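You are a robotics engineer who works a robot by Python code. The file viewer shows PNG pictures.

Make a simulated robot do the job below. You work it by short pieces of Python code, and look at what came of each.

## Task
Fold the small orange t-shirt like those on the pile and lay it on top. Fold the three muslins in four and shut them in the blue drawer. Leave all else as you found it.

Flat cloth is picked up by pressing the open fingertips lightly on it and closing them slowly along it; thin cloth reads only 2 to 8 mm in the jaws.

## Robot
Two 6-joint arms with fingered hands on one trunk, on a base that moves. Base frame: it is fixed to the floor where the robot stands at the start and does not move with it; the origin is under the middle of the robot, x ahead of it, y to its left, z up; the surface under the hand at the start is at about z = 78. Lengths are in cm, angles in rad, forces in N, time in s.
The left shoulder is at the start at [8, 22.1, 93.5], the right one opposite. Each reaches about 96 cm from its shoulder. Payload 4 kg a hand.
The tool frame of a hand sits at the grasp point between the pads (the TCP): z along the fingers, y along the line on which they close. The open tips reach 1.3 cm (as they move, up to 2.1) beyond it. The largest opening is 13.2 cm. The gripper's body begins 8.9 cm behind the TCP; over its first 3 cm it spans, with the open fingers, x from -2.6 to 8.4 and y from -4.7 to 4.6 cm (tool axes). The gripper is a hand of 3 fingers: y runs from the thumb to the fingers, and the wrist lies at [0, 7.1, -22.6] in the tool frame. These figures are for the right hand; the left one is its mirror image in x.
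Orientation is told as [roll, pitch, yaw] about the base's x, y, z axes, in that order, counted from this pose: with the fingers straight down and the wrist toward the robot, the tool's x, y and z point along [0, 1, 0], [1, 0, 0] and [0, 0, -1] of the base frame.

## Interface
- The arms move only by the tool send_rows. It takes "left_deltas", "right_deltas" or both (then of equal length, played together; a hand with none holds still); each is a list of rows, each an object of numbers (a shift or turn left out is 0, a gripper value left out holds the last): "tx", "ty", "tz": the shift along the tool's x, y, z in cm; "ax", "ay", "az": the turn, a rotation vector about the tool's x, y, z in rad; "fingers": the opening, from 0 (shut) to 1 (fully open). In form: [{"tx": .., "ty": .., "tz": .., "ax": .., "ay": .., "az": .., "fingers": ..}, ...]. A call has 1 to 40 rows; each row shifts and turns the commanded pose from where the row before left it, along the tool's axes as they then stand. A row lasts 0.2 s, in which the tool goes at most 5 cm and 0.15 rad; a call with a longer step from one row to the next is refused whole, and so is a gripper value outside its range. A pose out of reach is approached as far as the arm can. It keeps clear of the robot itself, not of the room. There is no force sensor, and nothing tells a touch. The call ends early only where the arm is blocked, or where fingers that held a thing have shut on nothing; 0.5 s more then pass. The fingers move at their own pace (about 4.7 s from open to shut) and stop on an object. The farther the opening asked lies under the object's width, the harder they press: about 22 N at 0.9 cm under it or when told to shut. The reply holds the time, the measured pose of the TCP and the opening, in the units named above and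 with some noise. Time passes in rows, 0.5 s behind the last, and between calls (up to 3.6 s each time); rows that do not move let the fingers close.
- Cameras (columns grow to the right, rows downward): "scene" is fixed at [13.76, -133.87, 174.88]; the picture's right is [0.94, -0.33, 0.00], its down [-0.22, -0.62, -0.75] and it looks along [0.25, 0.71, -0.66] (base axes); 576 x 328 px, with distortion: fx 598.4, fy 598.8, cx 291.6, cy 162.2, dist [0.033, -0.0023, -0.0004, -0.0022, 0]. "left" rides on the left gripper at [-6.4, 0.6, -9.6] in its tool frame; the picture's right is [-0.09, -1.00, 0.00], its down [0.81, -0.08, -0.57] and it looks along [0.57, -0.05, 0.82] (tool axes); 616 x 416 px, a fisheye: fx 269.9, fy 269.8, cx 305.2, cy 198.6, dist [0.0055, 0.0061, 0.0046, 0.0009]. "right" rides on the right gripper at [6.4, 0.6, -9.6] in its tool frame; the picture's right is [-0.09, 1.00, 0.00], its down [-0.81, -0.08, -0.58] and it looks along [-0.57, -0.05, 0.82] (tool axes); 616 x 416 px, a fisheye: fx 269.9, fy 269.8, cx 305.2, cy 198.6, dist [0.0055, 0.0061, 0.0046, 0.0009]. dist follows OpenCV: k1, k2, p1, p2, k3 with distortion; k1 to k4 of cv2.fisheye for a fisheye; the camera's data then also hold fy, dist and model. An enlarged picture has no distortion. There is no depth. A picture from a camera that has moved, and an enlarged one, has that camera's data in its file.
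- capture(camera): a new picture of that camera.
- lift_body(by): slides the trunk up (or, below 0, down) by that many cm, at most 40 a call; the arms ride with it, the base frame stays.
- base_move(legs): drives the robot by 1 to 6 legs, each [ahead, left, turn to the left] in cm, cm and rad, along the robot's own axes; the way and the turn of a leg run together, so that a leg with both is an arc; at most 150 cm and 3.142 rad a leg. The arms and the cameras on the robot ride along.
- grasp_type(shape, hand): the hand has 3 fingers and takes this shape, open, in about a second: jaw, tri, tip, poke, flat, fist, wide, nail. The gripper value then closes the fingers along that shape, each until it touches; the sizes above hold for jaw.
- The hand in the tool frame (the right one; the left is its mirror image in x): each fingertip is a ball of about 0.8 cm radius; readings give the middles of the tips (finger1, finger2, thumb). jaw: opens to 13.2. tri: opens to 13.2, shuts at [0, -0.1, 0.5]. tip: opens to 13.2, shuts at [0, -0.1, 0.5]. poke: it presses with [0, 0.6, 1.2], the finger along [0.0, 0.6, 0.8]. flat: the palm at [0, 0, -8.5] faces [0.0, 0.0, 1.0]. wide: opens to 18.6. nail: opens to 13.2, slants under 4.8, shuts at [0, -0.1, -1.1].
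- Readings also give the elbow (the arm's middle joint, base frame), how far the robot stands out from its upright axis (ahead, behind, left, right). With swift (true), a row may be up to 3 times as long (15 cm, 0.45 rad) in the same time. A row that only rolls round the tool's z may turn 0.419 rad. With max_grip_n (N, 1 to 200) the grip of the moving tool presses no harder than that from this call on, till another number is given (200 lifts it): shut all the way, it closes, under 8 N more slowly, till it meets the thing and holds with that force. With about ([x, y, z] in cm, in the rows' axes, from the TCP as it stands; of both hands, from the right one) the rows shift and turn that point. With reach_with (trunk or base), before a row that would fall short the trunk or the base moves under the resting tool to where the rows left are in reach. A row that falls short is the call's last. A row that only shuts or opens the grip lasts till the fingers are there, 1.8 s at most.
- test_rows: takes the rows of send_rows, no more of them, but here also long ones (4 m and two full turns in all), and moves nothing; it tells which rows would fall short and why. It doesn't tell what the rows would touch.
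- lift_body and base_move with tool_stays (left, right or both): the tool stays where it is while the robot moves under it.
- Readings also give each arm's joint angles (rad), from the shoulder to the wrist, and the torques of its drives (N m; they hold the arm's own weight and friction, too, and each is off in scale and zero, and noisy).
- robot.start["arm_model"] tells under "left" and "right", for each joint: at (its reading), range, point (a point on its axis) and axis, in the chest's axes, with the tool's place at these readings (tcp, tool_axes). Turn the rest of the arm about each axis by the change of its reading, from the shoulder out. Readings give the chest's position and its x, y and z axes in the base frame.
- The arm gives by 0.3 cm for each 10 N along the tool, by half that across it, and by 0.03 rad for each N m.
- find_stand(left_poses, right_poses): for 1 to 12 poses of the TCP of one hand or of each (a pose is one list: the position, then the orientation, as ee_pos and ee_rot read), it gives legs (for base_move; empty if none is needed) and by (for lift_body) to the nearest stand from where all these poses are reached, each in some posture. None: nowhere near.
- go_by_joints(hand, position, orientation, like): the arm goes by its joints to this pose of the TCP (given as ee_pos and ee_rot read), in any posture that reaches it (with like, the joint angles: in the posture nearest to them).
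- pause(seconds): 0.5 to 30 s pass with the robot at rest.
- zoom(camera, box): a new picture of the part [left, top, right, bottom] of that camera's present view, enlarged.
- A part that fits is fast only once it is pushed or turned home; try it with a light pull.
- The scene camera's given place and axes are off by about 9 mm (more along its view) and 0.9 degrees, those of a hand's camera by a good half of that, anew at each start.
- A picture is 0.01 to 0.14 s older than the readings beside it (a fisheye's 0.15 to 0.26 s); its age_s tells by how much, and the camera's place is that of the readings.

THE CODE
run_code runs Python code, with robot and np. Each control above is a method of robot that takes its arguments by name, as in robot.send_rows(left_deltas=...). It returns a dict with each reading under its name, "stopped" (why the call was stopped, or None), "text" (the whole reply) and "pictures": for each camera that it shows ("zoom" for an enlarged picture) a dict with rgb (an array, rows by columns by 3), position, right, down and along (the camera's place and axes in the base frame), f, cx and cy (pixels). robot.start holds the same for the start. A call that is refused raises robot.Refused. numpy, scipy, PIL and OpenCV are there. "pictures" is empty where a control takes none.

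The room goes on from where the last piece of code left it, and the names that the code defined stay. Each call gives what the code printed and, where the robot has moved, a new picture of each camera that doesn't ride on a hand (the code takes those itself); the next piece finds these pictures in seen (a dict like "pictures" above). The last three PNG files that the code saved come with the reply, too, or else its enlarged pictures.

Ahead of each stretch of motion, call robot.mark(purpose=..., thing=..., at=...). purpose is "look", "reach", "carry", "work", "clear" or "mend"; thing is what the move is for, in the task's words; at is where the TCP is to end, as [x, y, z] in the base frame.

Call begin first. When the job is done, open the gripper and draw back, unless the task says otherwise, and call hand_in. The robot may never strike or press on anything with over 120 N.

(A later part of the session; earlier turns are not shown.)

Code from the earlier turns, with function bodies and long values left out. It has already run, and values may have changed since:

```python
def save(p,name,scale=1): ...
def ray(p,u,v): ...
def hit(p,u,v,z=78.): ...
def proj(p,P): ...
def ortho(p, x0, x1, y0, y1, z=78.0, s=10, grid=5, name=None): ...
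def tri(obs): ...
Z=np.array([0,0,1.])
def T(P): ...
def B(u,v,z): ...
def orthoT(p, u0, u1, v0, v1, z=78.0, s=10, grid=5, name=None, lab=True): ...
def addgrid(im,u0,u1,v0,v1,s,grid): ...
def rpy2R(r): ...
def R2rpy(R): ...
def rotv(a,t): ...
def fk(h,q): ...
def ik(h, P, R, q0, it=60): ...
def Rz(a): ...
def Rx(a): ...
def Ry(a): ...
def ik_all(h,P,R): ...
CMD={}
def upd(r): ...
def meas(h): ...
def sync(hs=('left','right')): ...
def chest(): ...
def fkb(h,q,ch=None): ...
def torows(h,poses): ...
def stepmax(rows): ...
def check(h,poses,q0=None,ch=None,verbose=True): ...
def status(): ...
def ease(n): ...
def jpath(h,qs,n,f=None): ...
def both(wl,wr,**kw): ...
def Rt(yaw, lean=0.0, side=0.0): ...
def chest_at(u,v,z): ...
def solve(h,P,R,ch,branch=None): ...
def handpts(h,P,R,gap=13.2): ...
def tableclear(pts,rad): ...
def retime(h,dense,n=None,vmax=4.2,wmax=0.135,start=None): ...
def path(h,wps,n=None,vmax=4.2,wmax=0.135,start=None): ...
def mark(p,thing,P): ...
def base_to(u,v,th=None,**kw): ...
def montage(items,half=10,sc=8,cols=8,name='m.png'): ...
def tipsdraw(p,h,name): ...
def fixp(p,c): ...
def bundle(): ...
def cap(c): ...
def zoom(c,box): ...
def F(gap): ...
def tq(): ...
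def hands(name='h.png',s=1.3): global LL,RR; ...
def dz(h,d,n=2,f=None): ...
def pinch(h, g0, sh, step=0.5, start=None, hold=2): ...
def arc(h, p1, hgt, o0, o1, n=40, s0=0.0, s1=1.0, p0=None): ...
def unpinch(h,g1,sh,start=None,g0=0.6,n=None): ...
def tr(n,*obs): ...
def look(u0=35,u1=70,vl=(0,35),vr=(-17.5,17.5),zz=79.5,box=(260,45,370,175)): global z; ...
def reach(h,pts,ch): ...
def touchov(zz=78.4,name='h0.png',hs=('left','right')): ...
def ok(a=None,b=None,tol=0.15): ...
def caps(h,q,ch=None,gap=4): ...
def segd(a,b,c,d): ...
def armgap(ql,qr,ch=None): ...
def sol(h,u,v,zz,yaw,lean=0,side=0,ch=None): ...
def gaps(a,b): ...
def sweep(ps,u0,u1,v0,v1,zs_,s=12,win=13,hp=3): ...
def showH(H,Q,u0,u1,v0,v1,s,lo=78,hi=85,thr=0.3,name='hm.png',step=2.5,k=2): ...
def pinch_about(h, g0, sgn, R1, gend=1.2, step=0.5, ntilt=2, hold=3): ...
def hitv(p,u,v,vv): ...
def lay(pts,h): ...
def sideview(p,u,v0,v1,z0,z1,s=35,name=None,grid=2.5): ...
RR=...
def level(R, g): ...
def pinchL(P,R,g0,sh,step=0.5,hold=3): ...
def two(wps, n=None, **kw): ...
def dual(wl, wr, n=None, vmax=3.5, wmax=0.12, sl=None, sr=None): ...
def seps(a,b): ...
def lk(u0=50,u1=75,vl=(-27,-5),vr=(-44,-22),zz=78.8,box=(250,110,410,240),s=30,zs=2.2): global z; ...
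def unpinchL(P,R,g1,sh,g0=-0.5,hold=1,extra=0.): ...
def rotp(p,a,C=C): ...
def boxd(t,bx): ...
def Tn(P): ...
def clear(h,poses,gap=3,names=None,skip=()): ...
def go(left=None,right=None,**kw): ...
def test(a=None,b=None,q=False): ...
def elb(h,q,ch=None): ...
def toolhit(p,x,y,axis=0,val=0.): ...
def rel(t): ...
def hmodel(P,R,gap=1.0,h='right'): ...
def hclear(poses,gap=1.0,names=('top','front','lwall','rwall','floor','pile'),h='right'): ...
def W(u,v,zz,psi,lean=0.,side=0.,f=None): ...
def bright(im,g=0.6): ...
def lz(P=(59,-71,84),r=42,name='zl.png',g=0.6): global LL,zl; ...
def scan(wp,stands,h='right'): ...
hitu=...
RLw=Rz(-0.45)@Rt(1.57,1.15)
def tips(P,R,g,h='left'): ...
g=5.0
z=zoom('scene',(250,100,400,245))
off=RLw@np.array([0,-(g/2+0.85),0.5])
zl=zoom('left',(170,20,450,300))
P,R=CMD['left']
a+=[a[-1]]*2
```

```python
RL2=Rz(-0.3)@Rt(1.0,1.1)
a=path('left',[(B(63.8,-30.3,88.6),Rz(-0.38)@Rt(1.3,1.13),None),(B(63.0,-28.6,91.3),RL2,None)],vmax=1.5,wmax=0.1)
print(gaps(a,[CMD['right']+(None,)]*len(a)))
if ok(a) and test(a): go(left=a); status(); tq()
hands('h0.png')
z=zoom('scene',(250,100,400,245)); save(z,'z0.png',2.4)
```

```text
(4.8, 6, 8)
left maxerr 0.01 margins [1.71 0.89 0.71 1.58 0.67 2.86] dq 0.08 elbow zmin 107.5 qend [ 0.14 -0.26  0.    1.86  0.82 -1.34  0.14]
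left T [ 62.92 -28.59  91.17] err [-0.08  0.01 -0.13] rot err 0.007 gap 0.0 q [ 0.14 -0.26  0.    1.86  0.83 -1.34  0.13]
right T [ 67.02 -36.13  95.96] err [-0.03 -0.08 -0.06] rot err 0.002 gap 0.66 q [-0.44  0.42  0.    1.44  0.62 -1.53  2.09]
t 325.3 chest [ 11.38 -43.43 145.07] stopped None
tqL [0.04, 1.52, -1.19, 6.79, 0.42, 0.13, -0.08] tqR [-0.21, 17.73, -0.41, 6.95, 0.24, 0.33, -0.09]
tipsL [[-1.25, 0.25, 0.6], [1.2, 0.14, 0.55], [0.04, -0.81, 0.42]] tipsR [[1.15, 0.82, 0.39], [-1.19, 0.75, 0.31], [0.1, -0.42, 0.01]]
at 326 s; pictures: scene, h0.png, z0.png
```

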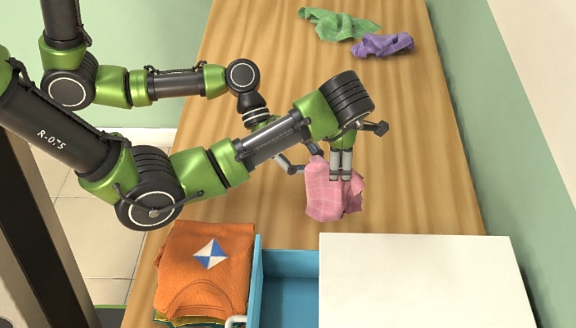

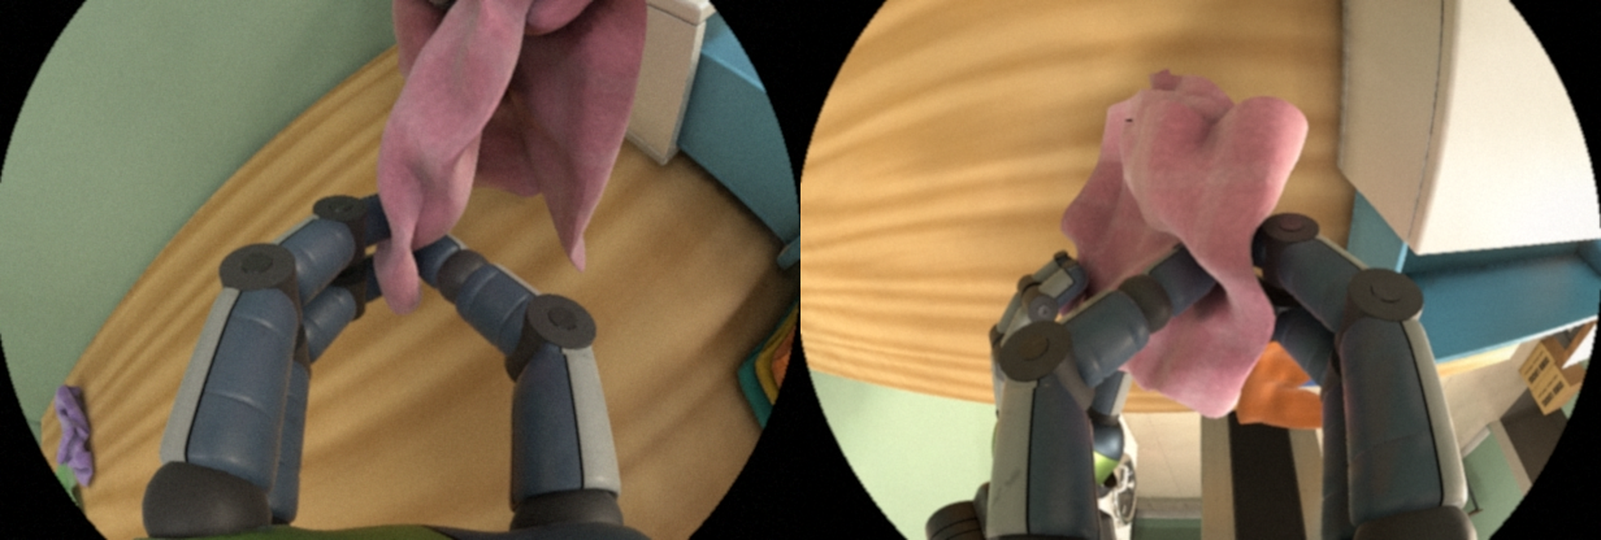

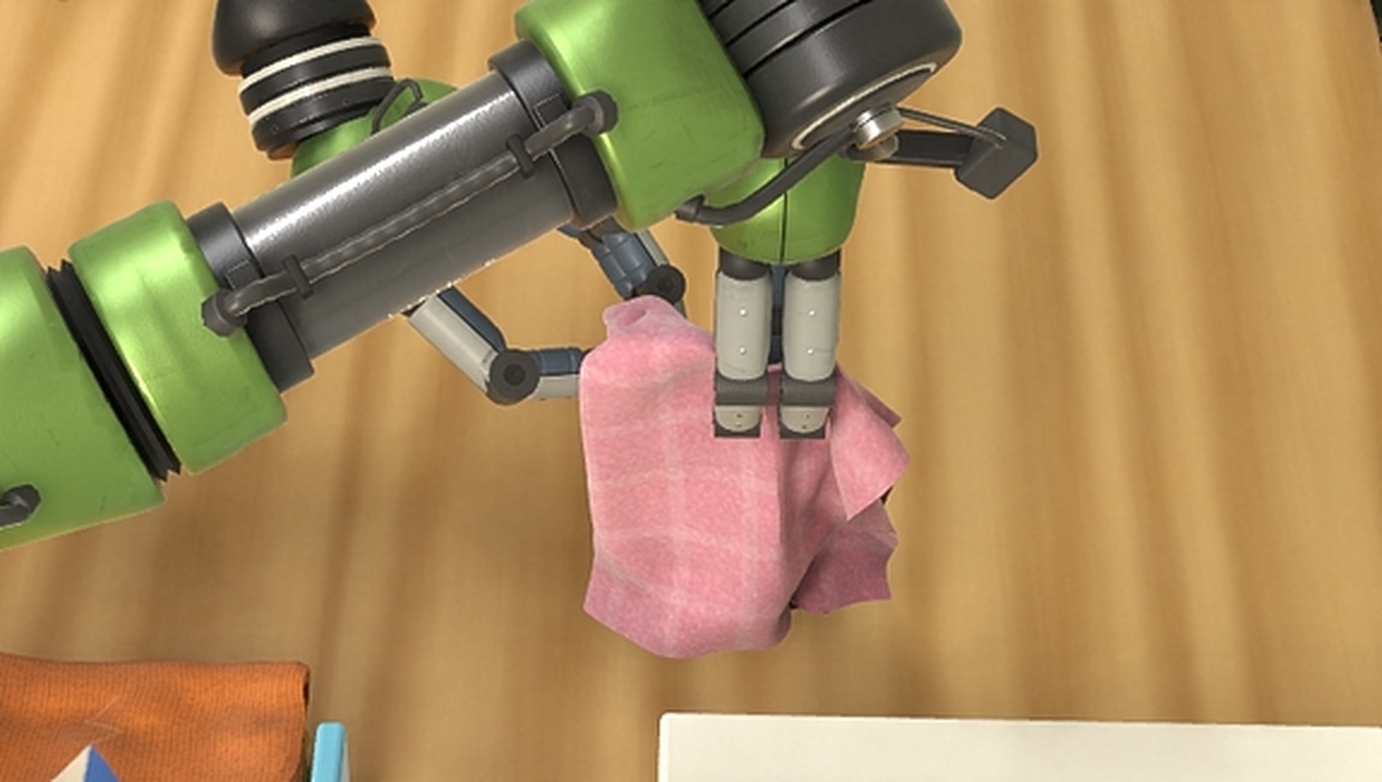

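```python
wr=[W(66.8,-34.3,92.8,0,0,-0.1),W(66.2,-30.7,88.5,0,0,-0.15),W(65.5,-26.7,84.5,0,0,-0.1)]
wl=[(B(62.7,-26.1,91.3),Rz(-0.2)@Rt(0.8,1.1)),(B(62.1,-22.5,90.0),Rz(-0.1)@Rt(0.62,1.1)),(B(61.3,-18.7,87.2),Rz(-0.05)@Rt(0.5,1.1))]
a,b=dual(wl,wr,vmax=1.8,wmax=0.1)
print(gaps(a,b),seps(a,b),clear('left',a))
if ok(a,b) and test(a,b) and gaps(a,b)[0]>1: go(left=a,right=b); status()
hands('h0.png')
z=zoom('scene',(250,100,400,245)); save(z,'z0.png',2.4)
```

```text
(2.2, 6, 7) [9.6, 9.4, 9.3, 9.3, 9.3, 9.3, 9.3, 9.4, 9.4, 9.4, 9.4] {'pile': (9.6, 0, 7), 'case': (16.6, 0, 7), 'front': (17.2, 0, 7), 'table': (5.8, 10, 7), 'lwall': (17.0, 0, 7), 'rwall': (56.8, 0, 7), 'top': (16.6, 0, 7), 'floor': (19.6, 0, 7)}
left maxerr 0.01 margins [1.6  0.84 0.65 2.06 0.67 2.86] dq 0.07 elbow zmin 107.9 qend [ 0.27 -0.31  0.    1.84  0.47 -1.22 -0.09]
right maxerr 0.01 margins [1.24 1.57 0.8  2.25 0.49 0.9 ] dq 0.07 elbow zmin 112.6 qend [-0.63  0.59  0.    0.84  0.53 -1.11  2.04]
left T [ 61.27 -18.68  87.12] err [-0.03  0.02 -0.08] rot err 0.003 gap 0.0 q [ 0.27 -0.32  0.    1.84  0.47 -1.22 -0.1 ]
right T [ 65.47 -26.74  84.46] err [-0.03 -0.04 -0.04] rot err 0.004 gap 0.66 q [-0.64  0.59  0.    0.86  0.52 -1.12  2.05]
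t 332.7 chest [ 11.37 -43.38 145.07] stopped None
at 333 s; pictures: scene, h0.png, z0.png
```

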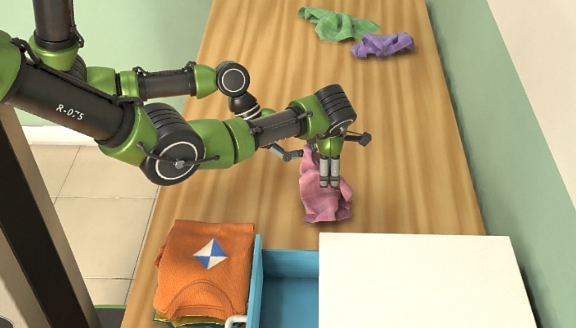

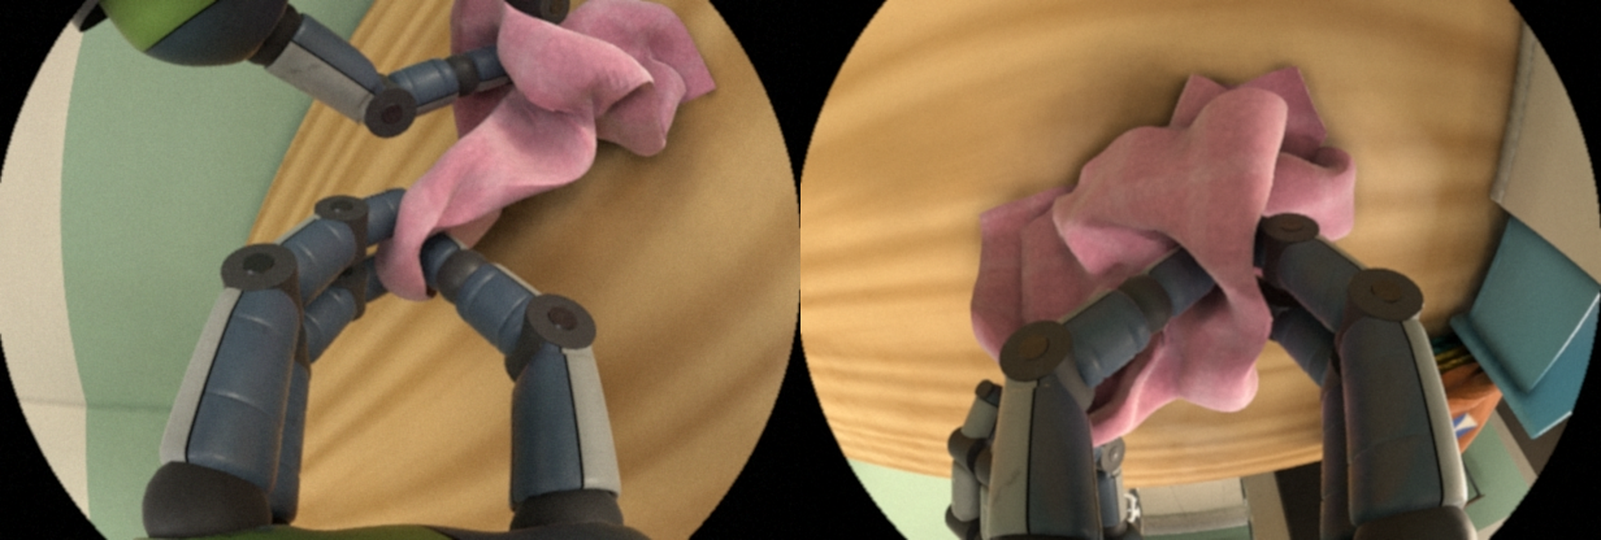

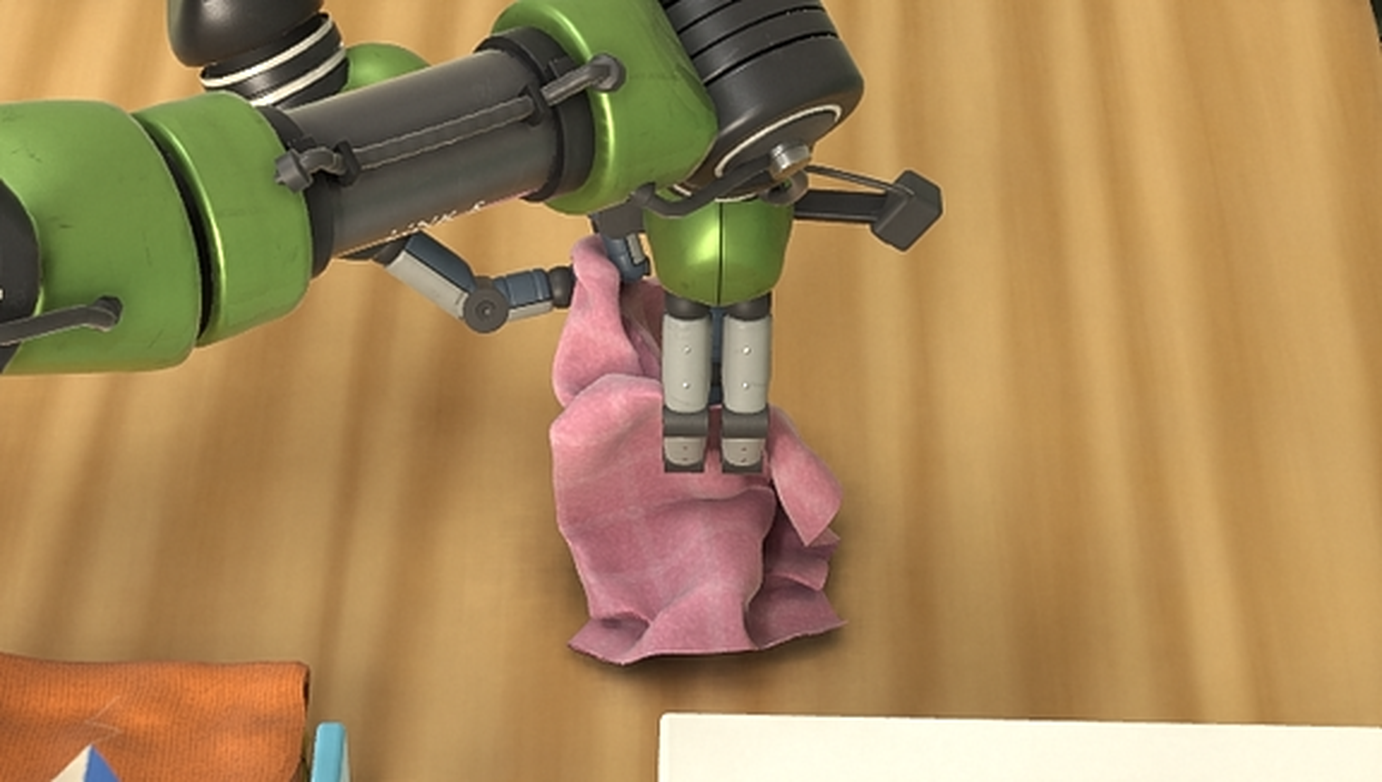

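```python
b=path('right',[W(65.2,-26.3,83.2,0,0,-0.05,0.)],n=2)
b+=[(b[-1][0],b[-1][1],F(4.0))]*6
b+=path('right',[W(65,-27,88,0,0,0,F(4)),W(63,-33,89.5,0,0.1,0,F(4))],start=b[-1][:2],vmax=3)
a=[CMD['left']+(None,)]*len(b)
print(gaps(a,b))
if ok(b=b) and test(b=b): go(right=b); status()
hands('h0.png')
z=zoom('scene',(250,100,400,245)); save(z,'z0.png',2.4)
orthoT(RR,52,77,-44,-10,z=78.8,s=28,grid=2.5,name='o1.png');
```

```text
(1.7, 6, 7)
right maxerr 0.01 margins [1.24 1.44 0.77 2.26 0.71 0.93] dq 0.16 elbow zmin 110.3 qend [-0.55  0.29  0.    1.44  0.56 -1.29  2.05]
left T [ 61.28 -18.67  87.14] err [-0.02  0.03 -0.06] rot err 0.003 gap 0.0 q [ 0.27 -0.32  0.    1.84  0.48 -1.22 -0.1 ]
right T [ 62.96 -33.05  89.48] err [-0.04 -0.05 -0.02] rot err 0.001 gap 4.0 q [-0.55  0.29  0.    1.45  0.56 -1.3   2.05]
t 336.6 chest [ 11.34 -43.4  145.07] stopped None
at 337 s; pictures: scene, h0.png, z0.png, o1.png
```

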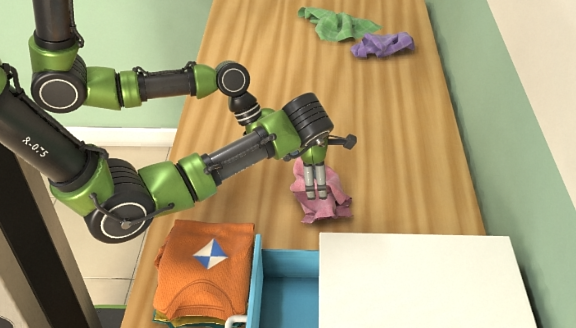

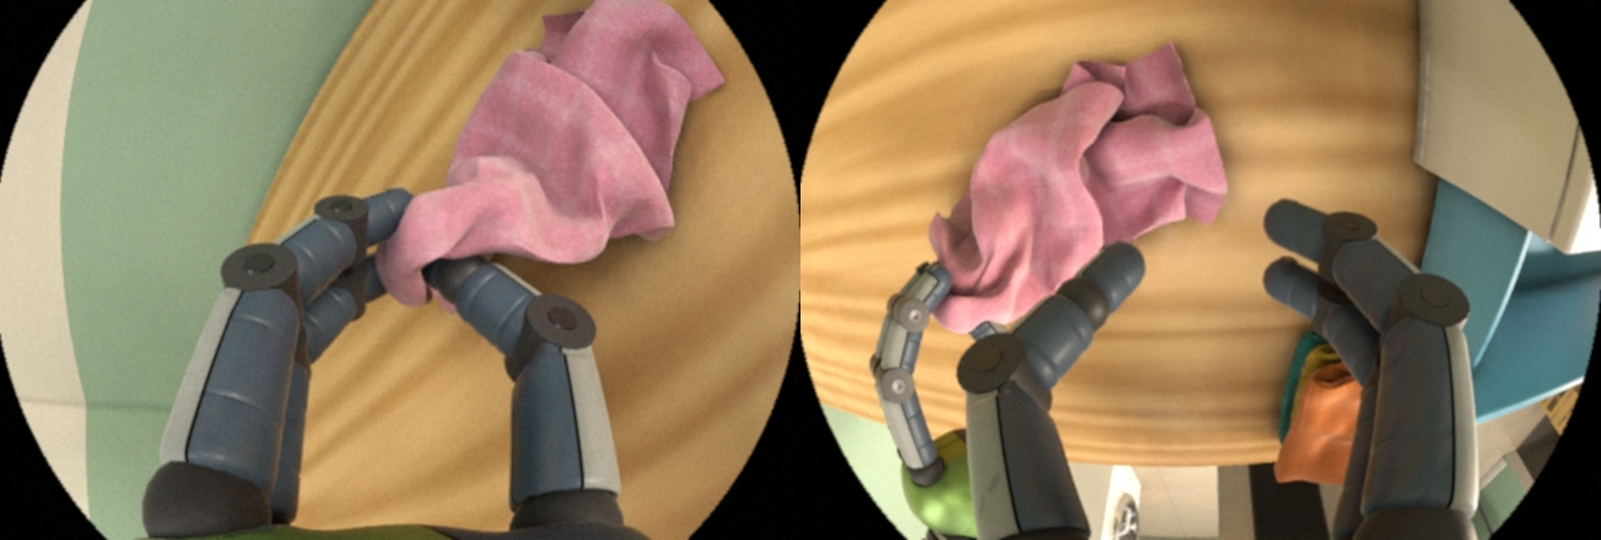

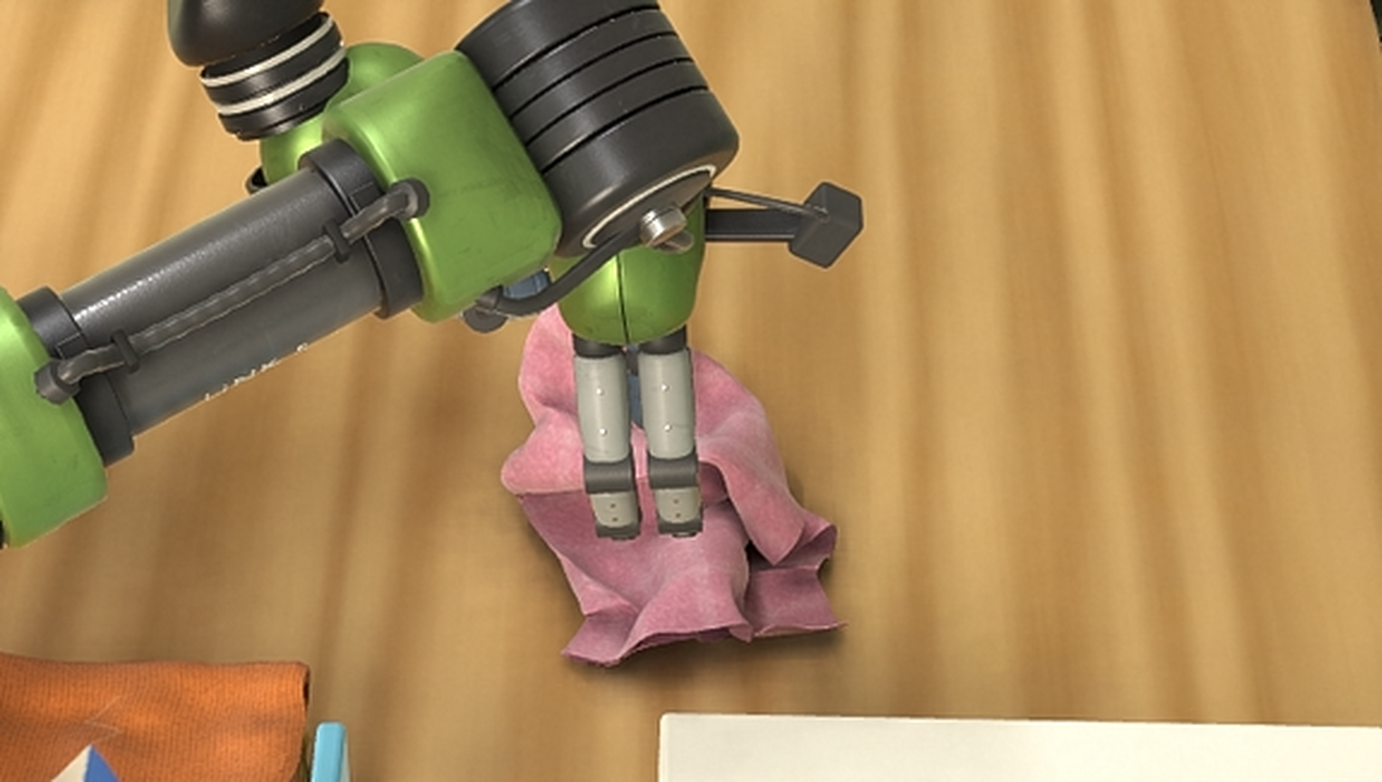

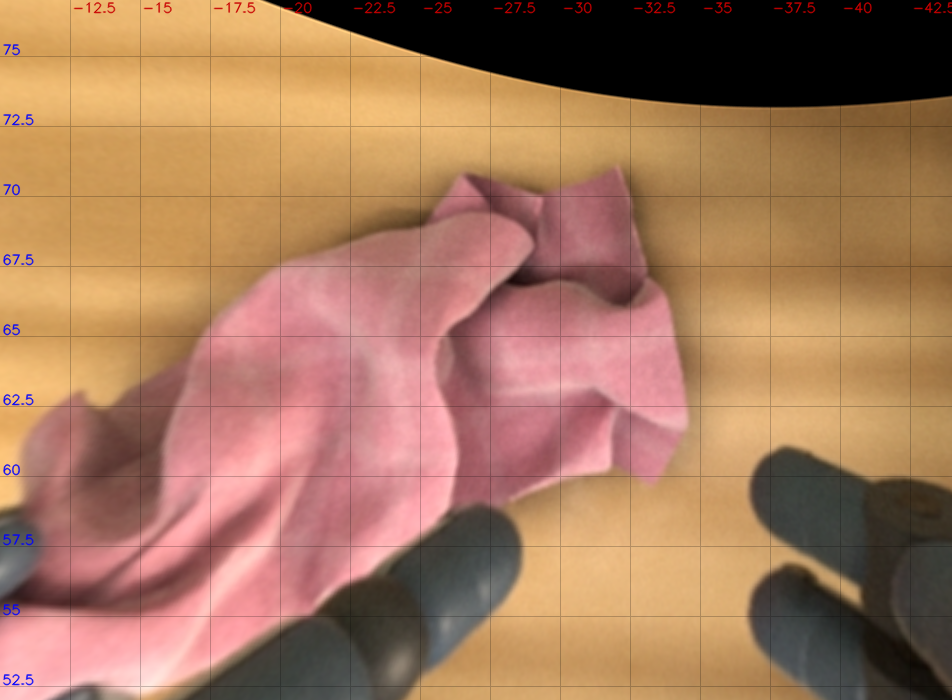

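```python
a=path('left',[(B(60.2,-14.5,87.0),Rt(0.35,1.1)),(B(59.5,-10.5,86.5),Rt(0.25,1.1))],vmax=1.8,wmax=0.1)
print(clear('left',a))
if ok(a) and test(a): go(left=a); status()
hands('h0.png')
z=zoom('scene',(250,100,400,245)); save(z,'z0.png',2.4)
orthoT(RR,52,77,-44,-10,z=78.8,s=28,grid=2.5,name='o1.png');
```

```text
{'pile': (14.9, 0, 4), 'case': (24.4, 0, 4), 'front': (22.9, 0, 4), 'table': (4.8, 6, 7), 'lwall': (24.1, 0, 4), 'rwall': (63.5, 0, 4), 'top': (24.4, 0, 4), 'floor': (27.4, 0, 4)}
left maxerr 0.00 margins [1.38 0.83 0.71 2.4  0.76 2.6 ] dq 0.07 elbow zmin 108.1 qend [ 0.49 -0.3   0.    1.83  0.35 -1.25 -0.4 ]
left T [ 59.42 -10.52  86.4 ] err [-0.08 -0.02 -0.1 ] rot err 0.004 gap 0.0 q [ 0.5  -0.3   0.    1.83  0.36 -1.25 -0.4 ]
right T [ 62.94 -33.08  89.49] err [-0.06 -0.08 -0.01] rot err 0.001 gap 4.0 q [-0.55  0.29  0.    1.45  0.56 -1.3   2.05]
t 338.5 chest [ 11.33 -43.41 145.07] stopped None
at 339 s; pictures: scene, h0.png, z0.png, o1.png
```

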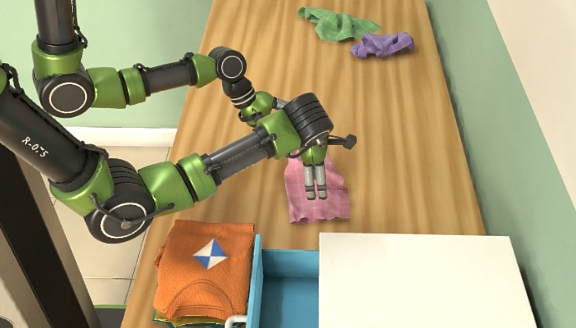

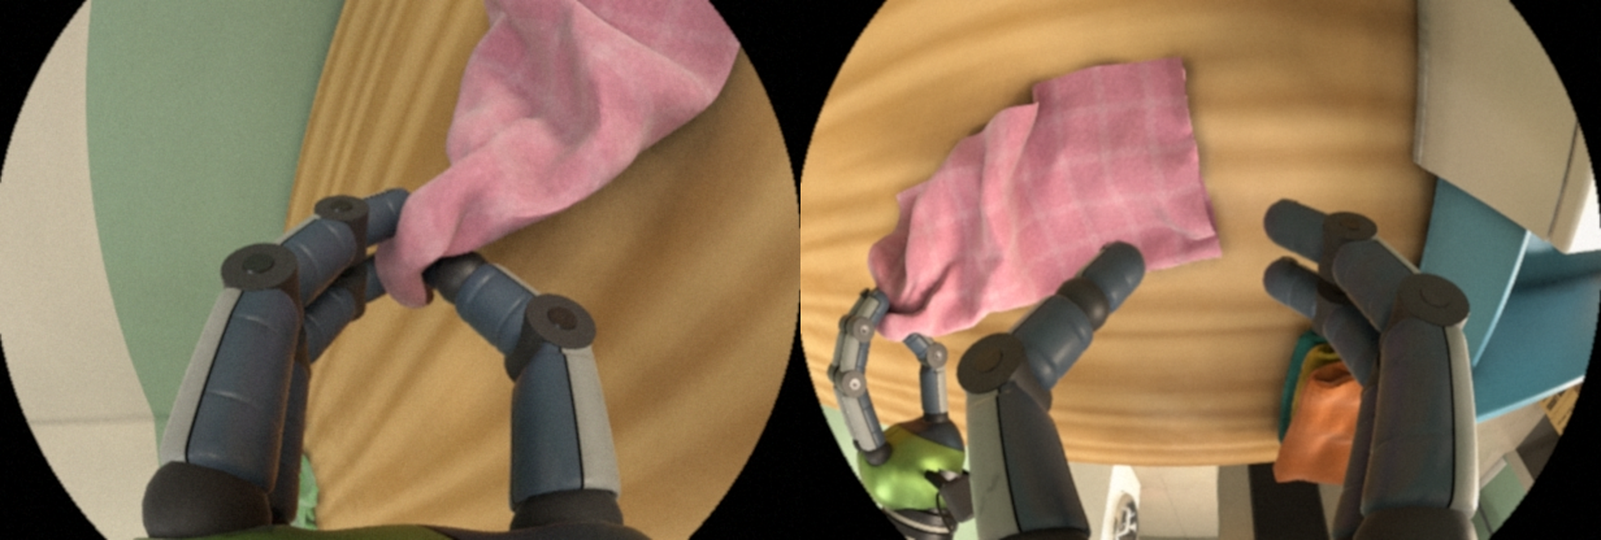

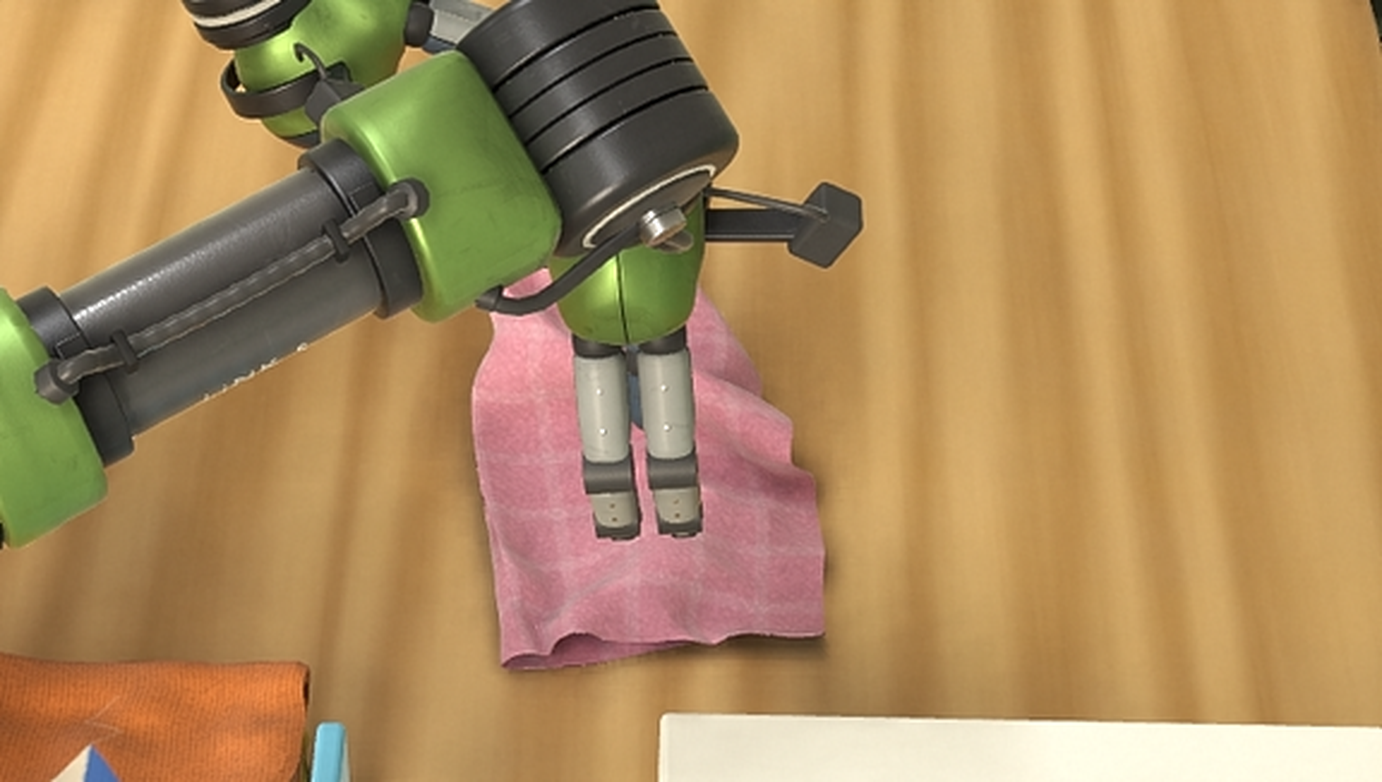

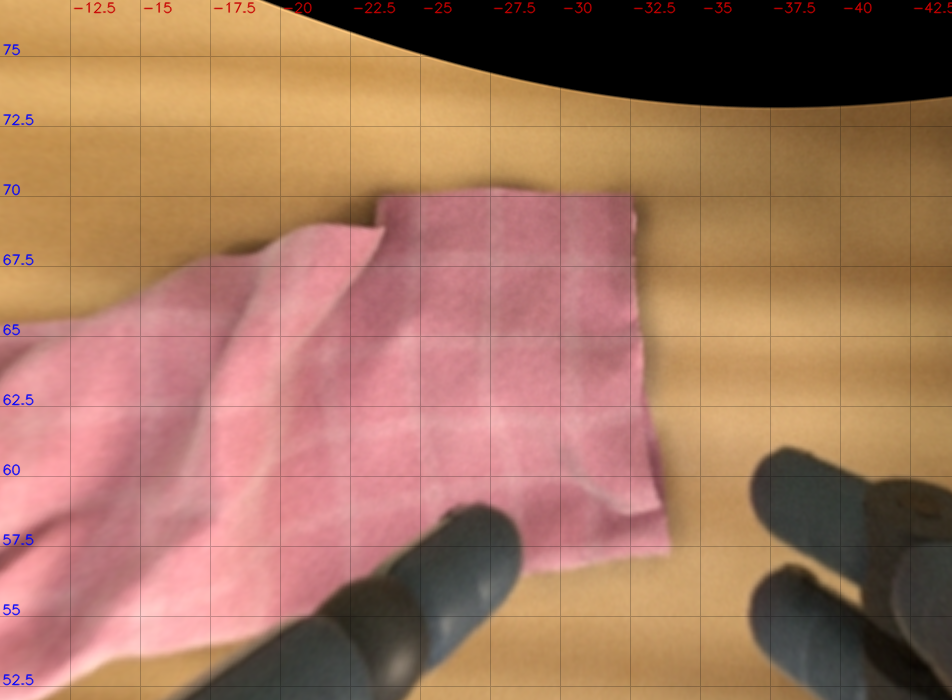

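```python
g0=4.0; Rp=Rt(-1.57); Pp=B(59.3,-29.75,79.15)
b=path('right',[(B(59.8,-30.2,83),level(Rp,g0),F(g0)),(Pp+Z*1.5,level(Rp,g0),F(g0)),(Pp,level(Rp,g0),F(g0))],vmax=2.5)
b+=pinchL(Pp,Rp,g0,-0.6)
a=[CMD['left']+(None,)]*len(b); print(gaps(a,b))
if ok(b=b) and test(b=b): go(right=b); status(); tq()
hands('h0.png')
```

```text
(7.5, 4, 3)
right maxerr 0.01 margins [1.21 1.44 0.96 2.24 0.72 0.94] dq 0.08 elbow zmin 110.3 qend [-0.66  0.39  0.    1.    0.58 -1.04  2.02]
left T [ 59.41 -10.51  86.42] err [-0.09 -0.01 -0.08] rot err 0.003 gap 0.0 q [ 0.5  -0.3   0.    1.83  0.35 -1.25 -0.4 ]
right T [ 59.26 -28.59  79.25] err [-0.03 -0.04  0.1 ] rot err 0.004 gap 0.78 q [-0.66  0.38  0.    1.02  0.58 -1.05  2.02]
t 342.7 chest [ 11.28 -43.43 145.07] stopped None
tqL [-0.51, 1.88, -1.2, 7.58, 0.31, 0.33, -0.1] tqR [-0.66, 14.5, -0.02, 5.42, 0.27, 0.3, -0.1]
tipsL [[-1.25, 0.25, 0.6], [1.2, 0.14, 0.55], [-0.02, -0.68, 0.42]] tipsR [[1.24, 0.93, 0.4], [-1.23, 0.74, 0.3], [0.01, -0.46, -0.05]]
at 343 s; pictures: scene, h0.png
```

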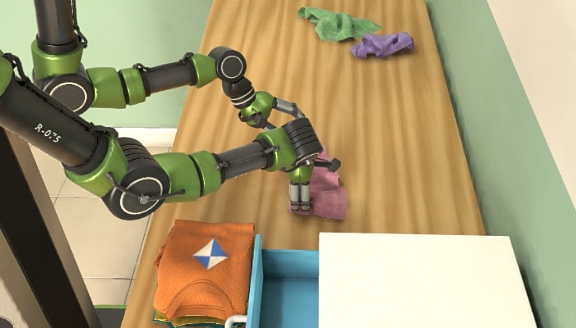

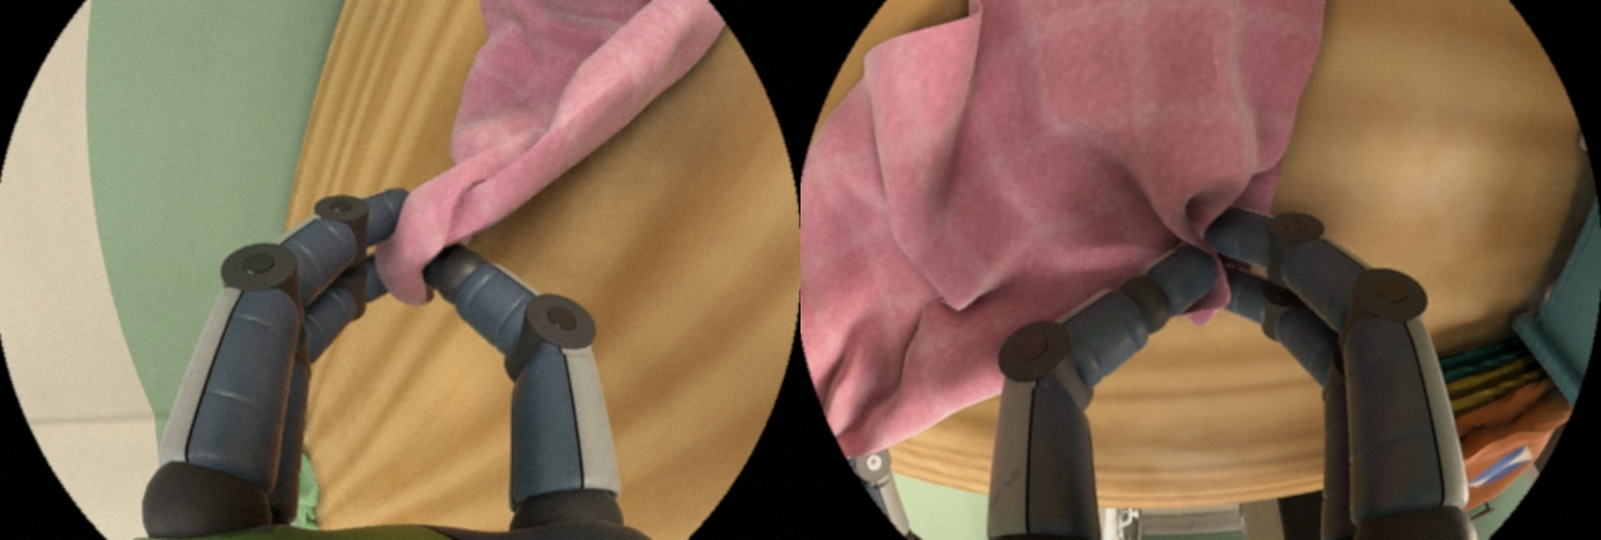

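```python
wl=[(B(62,-10.7,90),Rt(0.25,1.05)),(B(67,-11,95),Rt(0.22,1.0))]
wr=[W(62,-29.5,86.5,0,0),W(67.3,-30.2,95,0,0)]
a,b=dual(wl,wr,vmax=2.5,wmax=0.1); print(seps(a,b),gaps(a,b))
if ok(a,b) and test(a,b): go(left=a,right=b); status(); tq()
hands('h0.png')
z=zoom('scene',(270,80,410,235)); save(z,'z0.png',2.4)
```

```text
[19.4, 19.3, 19.2, 19.1, 19.1, 19.1, 19.2, 19.2, 19.2, 19.2] (7.5, 4, 3)
left maxerr 0.02 margins [1.38 0.86 0.64 2.51 0.41 2.61] dq 0.05 elbow zmin 107.4 qend [ 0.35 -0.08  0.    1.92  0.24 -1.6  -0.17]
right maxerr 0.00 margins [1.21 1.53 0.98 2.26 0.6  0.89] dq 0.07 elbow zmin 111.6 qend [-0.53  0.51  0.    1.27  0.6  -1.41  2.11]
left T [ 66.95 -10.96  94.94] err [-0.05  0.04 -0.06] rot err 0.003 gap 0.0 q [ 0.35 -0.09  0.    1.93  0.24 -1.59 -0.17]
right T [ 67.25 -30.23  94.9 ] err [-0.05 -0.03 -0.1 ] rot err 0.003 gap 0.75 q [-0.53  0.5   0.    1.28  0.6  -1.41  2.12]
t 345.3 chest [ 11.4  -43.38 145.07] stopped None
tqL [-0.27, 6.24, -0.55, 6.88, 0.12, 0.31, 0.1] tqR [0.66, 18.78, -0.07, 6.71, 0.32, 0.24, -0.15]
tipsL [[-1.25, 0.25, 0.6], [1.2, 0.14, 0.55], [-0.02, -0.68, 0.42]] tipsR [[1.24, 0.93, 0.4], [-1.21, 0.69, 0.28], [0.01, -0.46, -0.05]]
at 345 s; pictures: scene, h0.png, z0.png
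```

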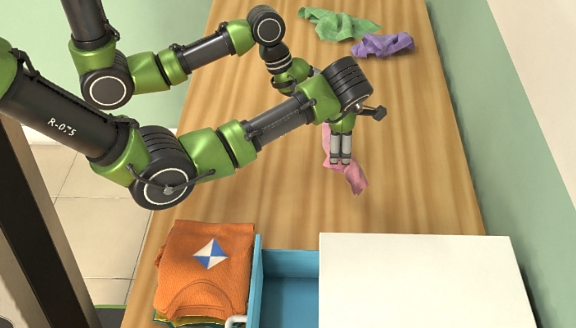

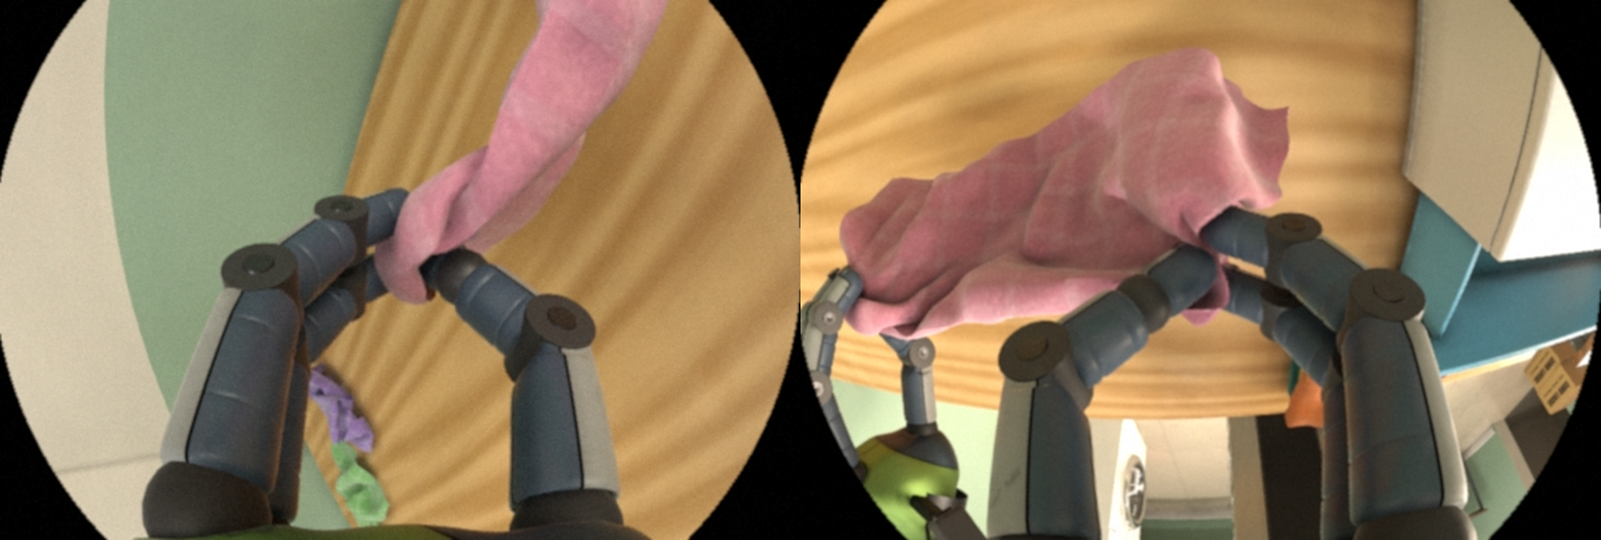

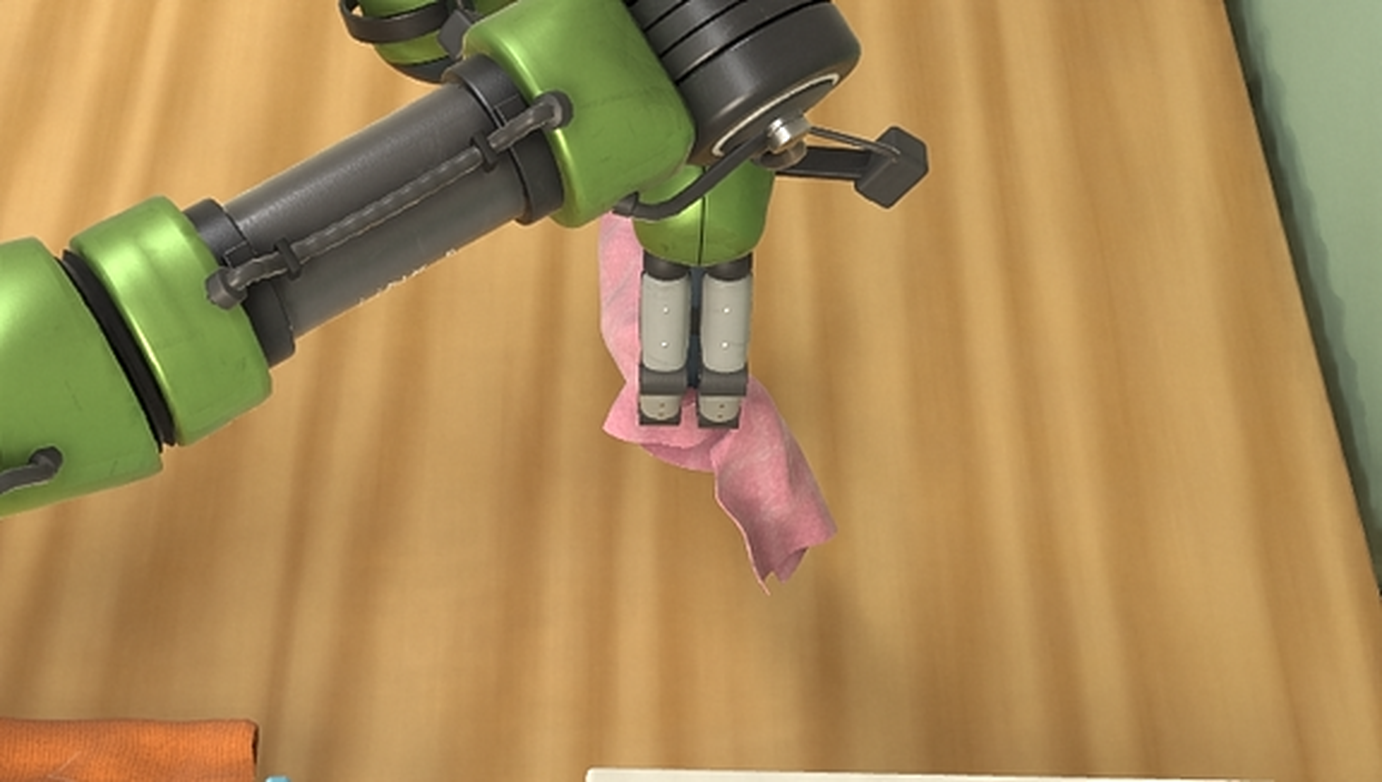

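```python
wl=[(B(66,-11,91),Rt(0.22,1.03)),(B(63,-11,87.7),Rt(0.22,1.08)),(B(59.3,-11,84.6),Rt(0.22,1.15)),(B(56,-11,82.6),Rt(0.22,1.2))]
wr=[W(66.3,-30.2,90.7,0,0),W(63.3,-30.2,87,0,0),W(59.6,-30.1,83.3,0,0),W(56.3,-30.0,80.5,0,0)]
a,b=dual(wl,wr,vmax=2.0,wmax=0.1); print(seps(a,b),gaps(a,b),clear('left',a),clear('right',b))
if ok(a,b) and test(a,b): go(left=a,right=b); status()
hands('h0.png')
z=zoom('scene',(250,100,400,245)); save(z,'z0.png',2.4)
```

```text
[19.2, 19.2, 19.2, 19.2, 19.2, 19.2, 19.2, 19.2, 19.1, 19.1, 19.1, 19.1] (8.6, 4, 7) {'pile': (18.6, 11, 4), 'case': (29.4, 3, 4), 'front': (28.7, 7, 4), 'table': (0.4, 11, 7), 'lwall': (29.5, 8, 4), 'rwall': (69.4, 9, 4), 'top': (29.4, 3, 4), 'floor': (30.9, 11, 4)} {'pile': (4.0, 11, 5), 'case': (10.2, 11, 2), 'front': (10.0, 11, 2), 'table': (0.5, 11, 6), 'lwall': (11.9, 11, 2), 'rwall': (38.6, 11, 0), 'top': (10.2, 11, 2), 'floor': (12.6, 11, 5)}
left maxerr 0.01 margins [1.29 0.77 0.65 2.4  0.43 2.38] dq 0.07 elbow zmin 107.4 qend [ 0.57 -0.38  0.    1.72  0.46 -1.02 -0.62]
right maxerr 0.01 margins [1.22 1.4  1.16 2.25 0.61 0.89] dq 0.04 elbow zmin 109.7 qend [-0.65  0.25  0.    1.24  0.61 -1.1   2.05]
left T [ 55.98 -10.95  82.5 ] err [-0.02  0.05 -0.1 ] rot err 0.002 gap 0.0 q [ 0.58 -0.38  0.    1.72  0.47 -1.02 -0.64]
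right T [ 56.25 -30.06  80.47] err [-0.05 -0.06 -0.03] rot err 0.002 gap 0.75 q [-0.65  0.25  0.    1.24  0.61 -1.1   2.05]
t 348.3 chest [ 11.3  -43.41 145.07] stopped None
at 348 s; pictures: scene, h0.png, z0.png
```

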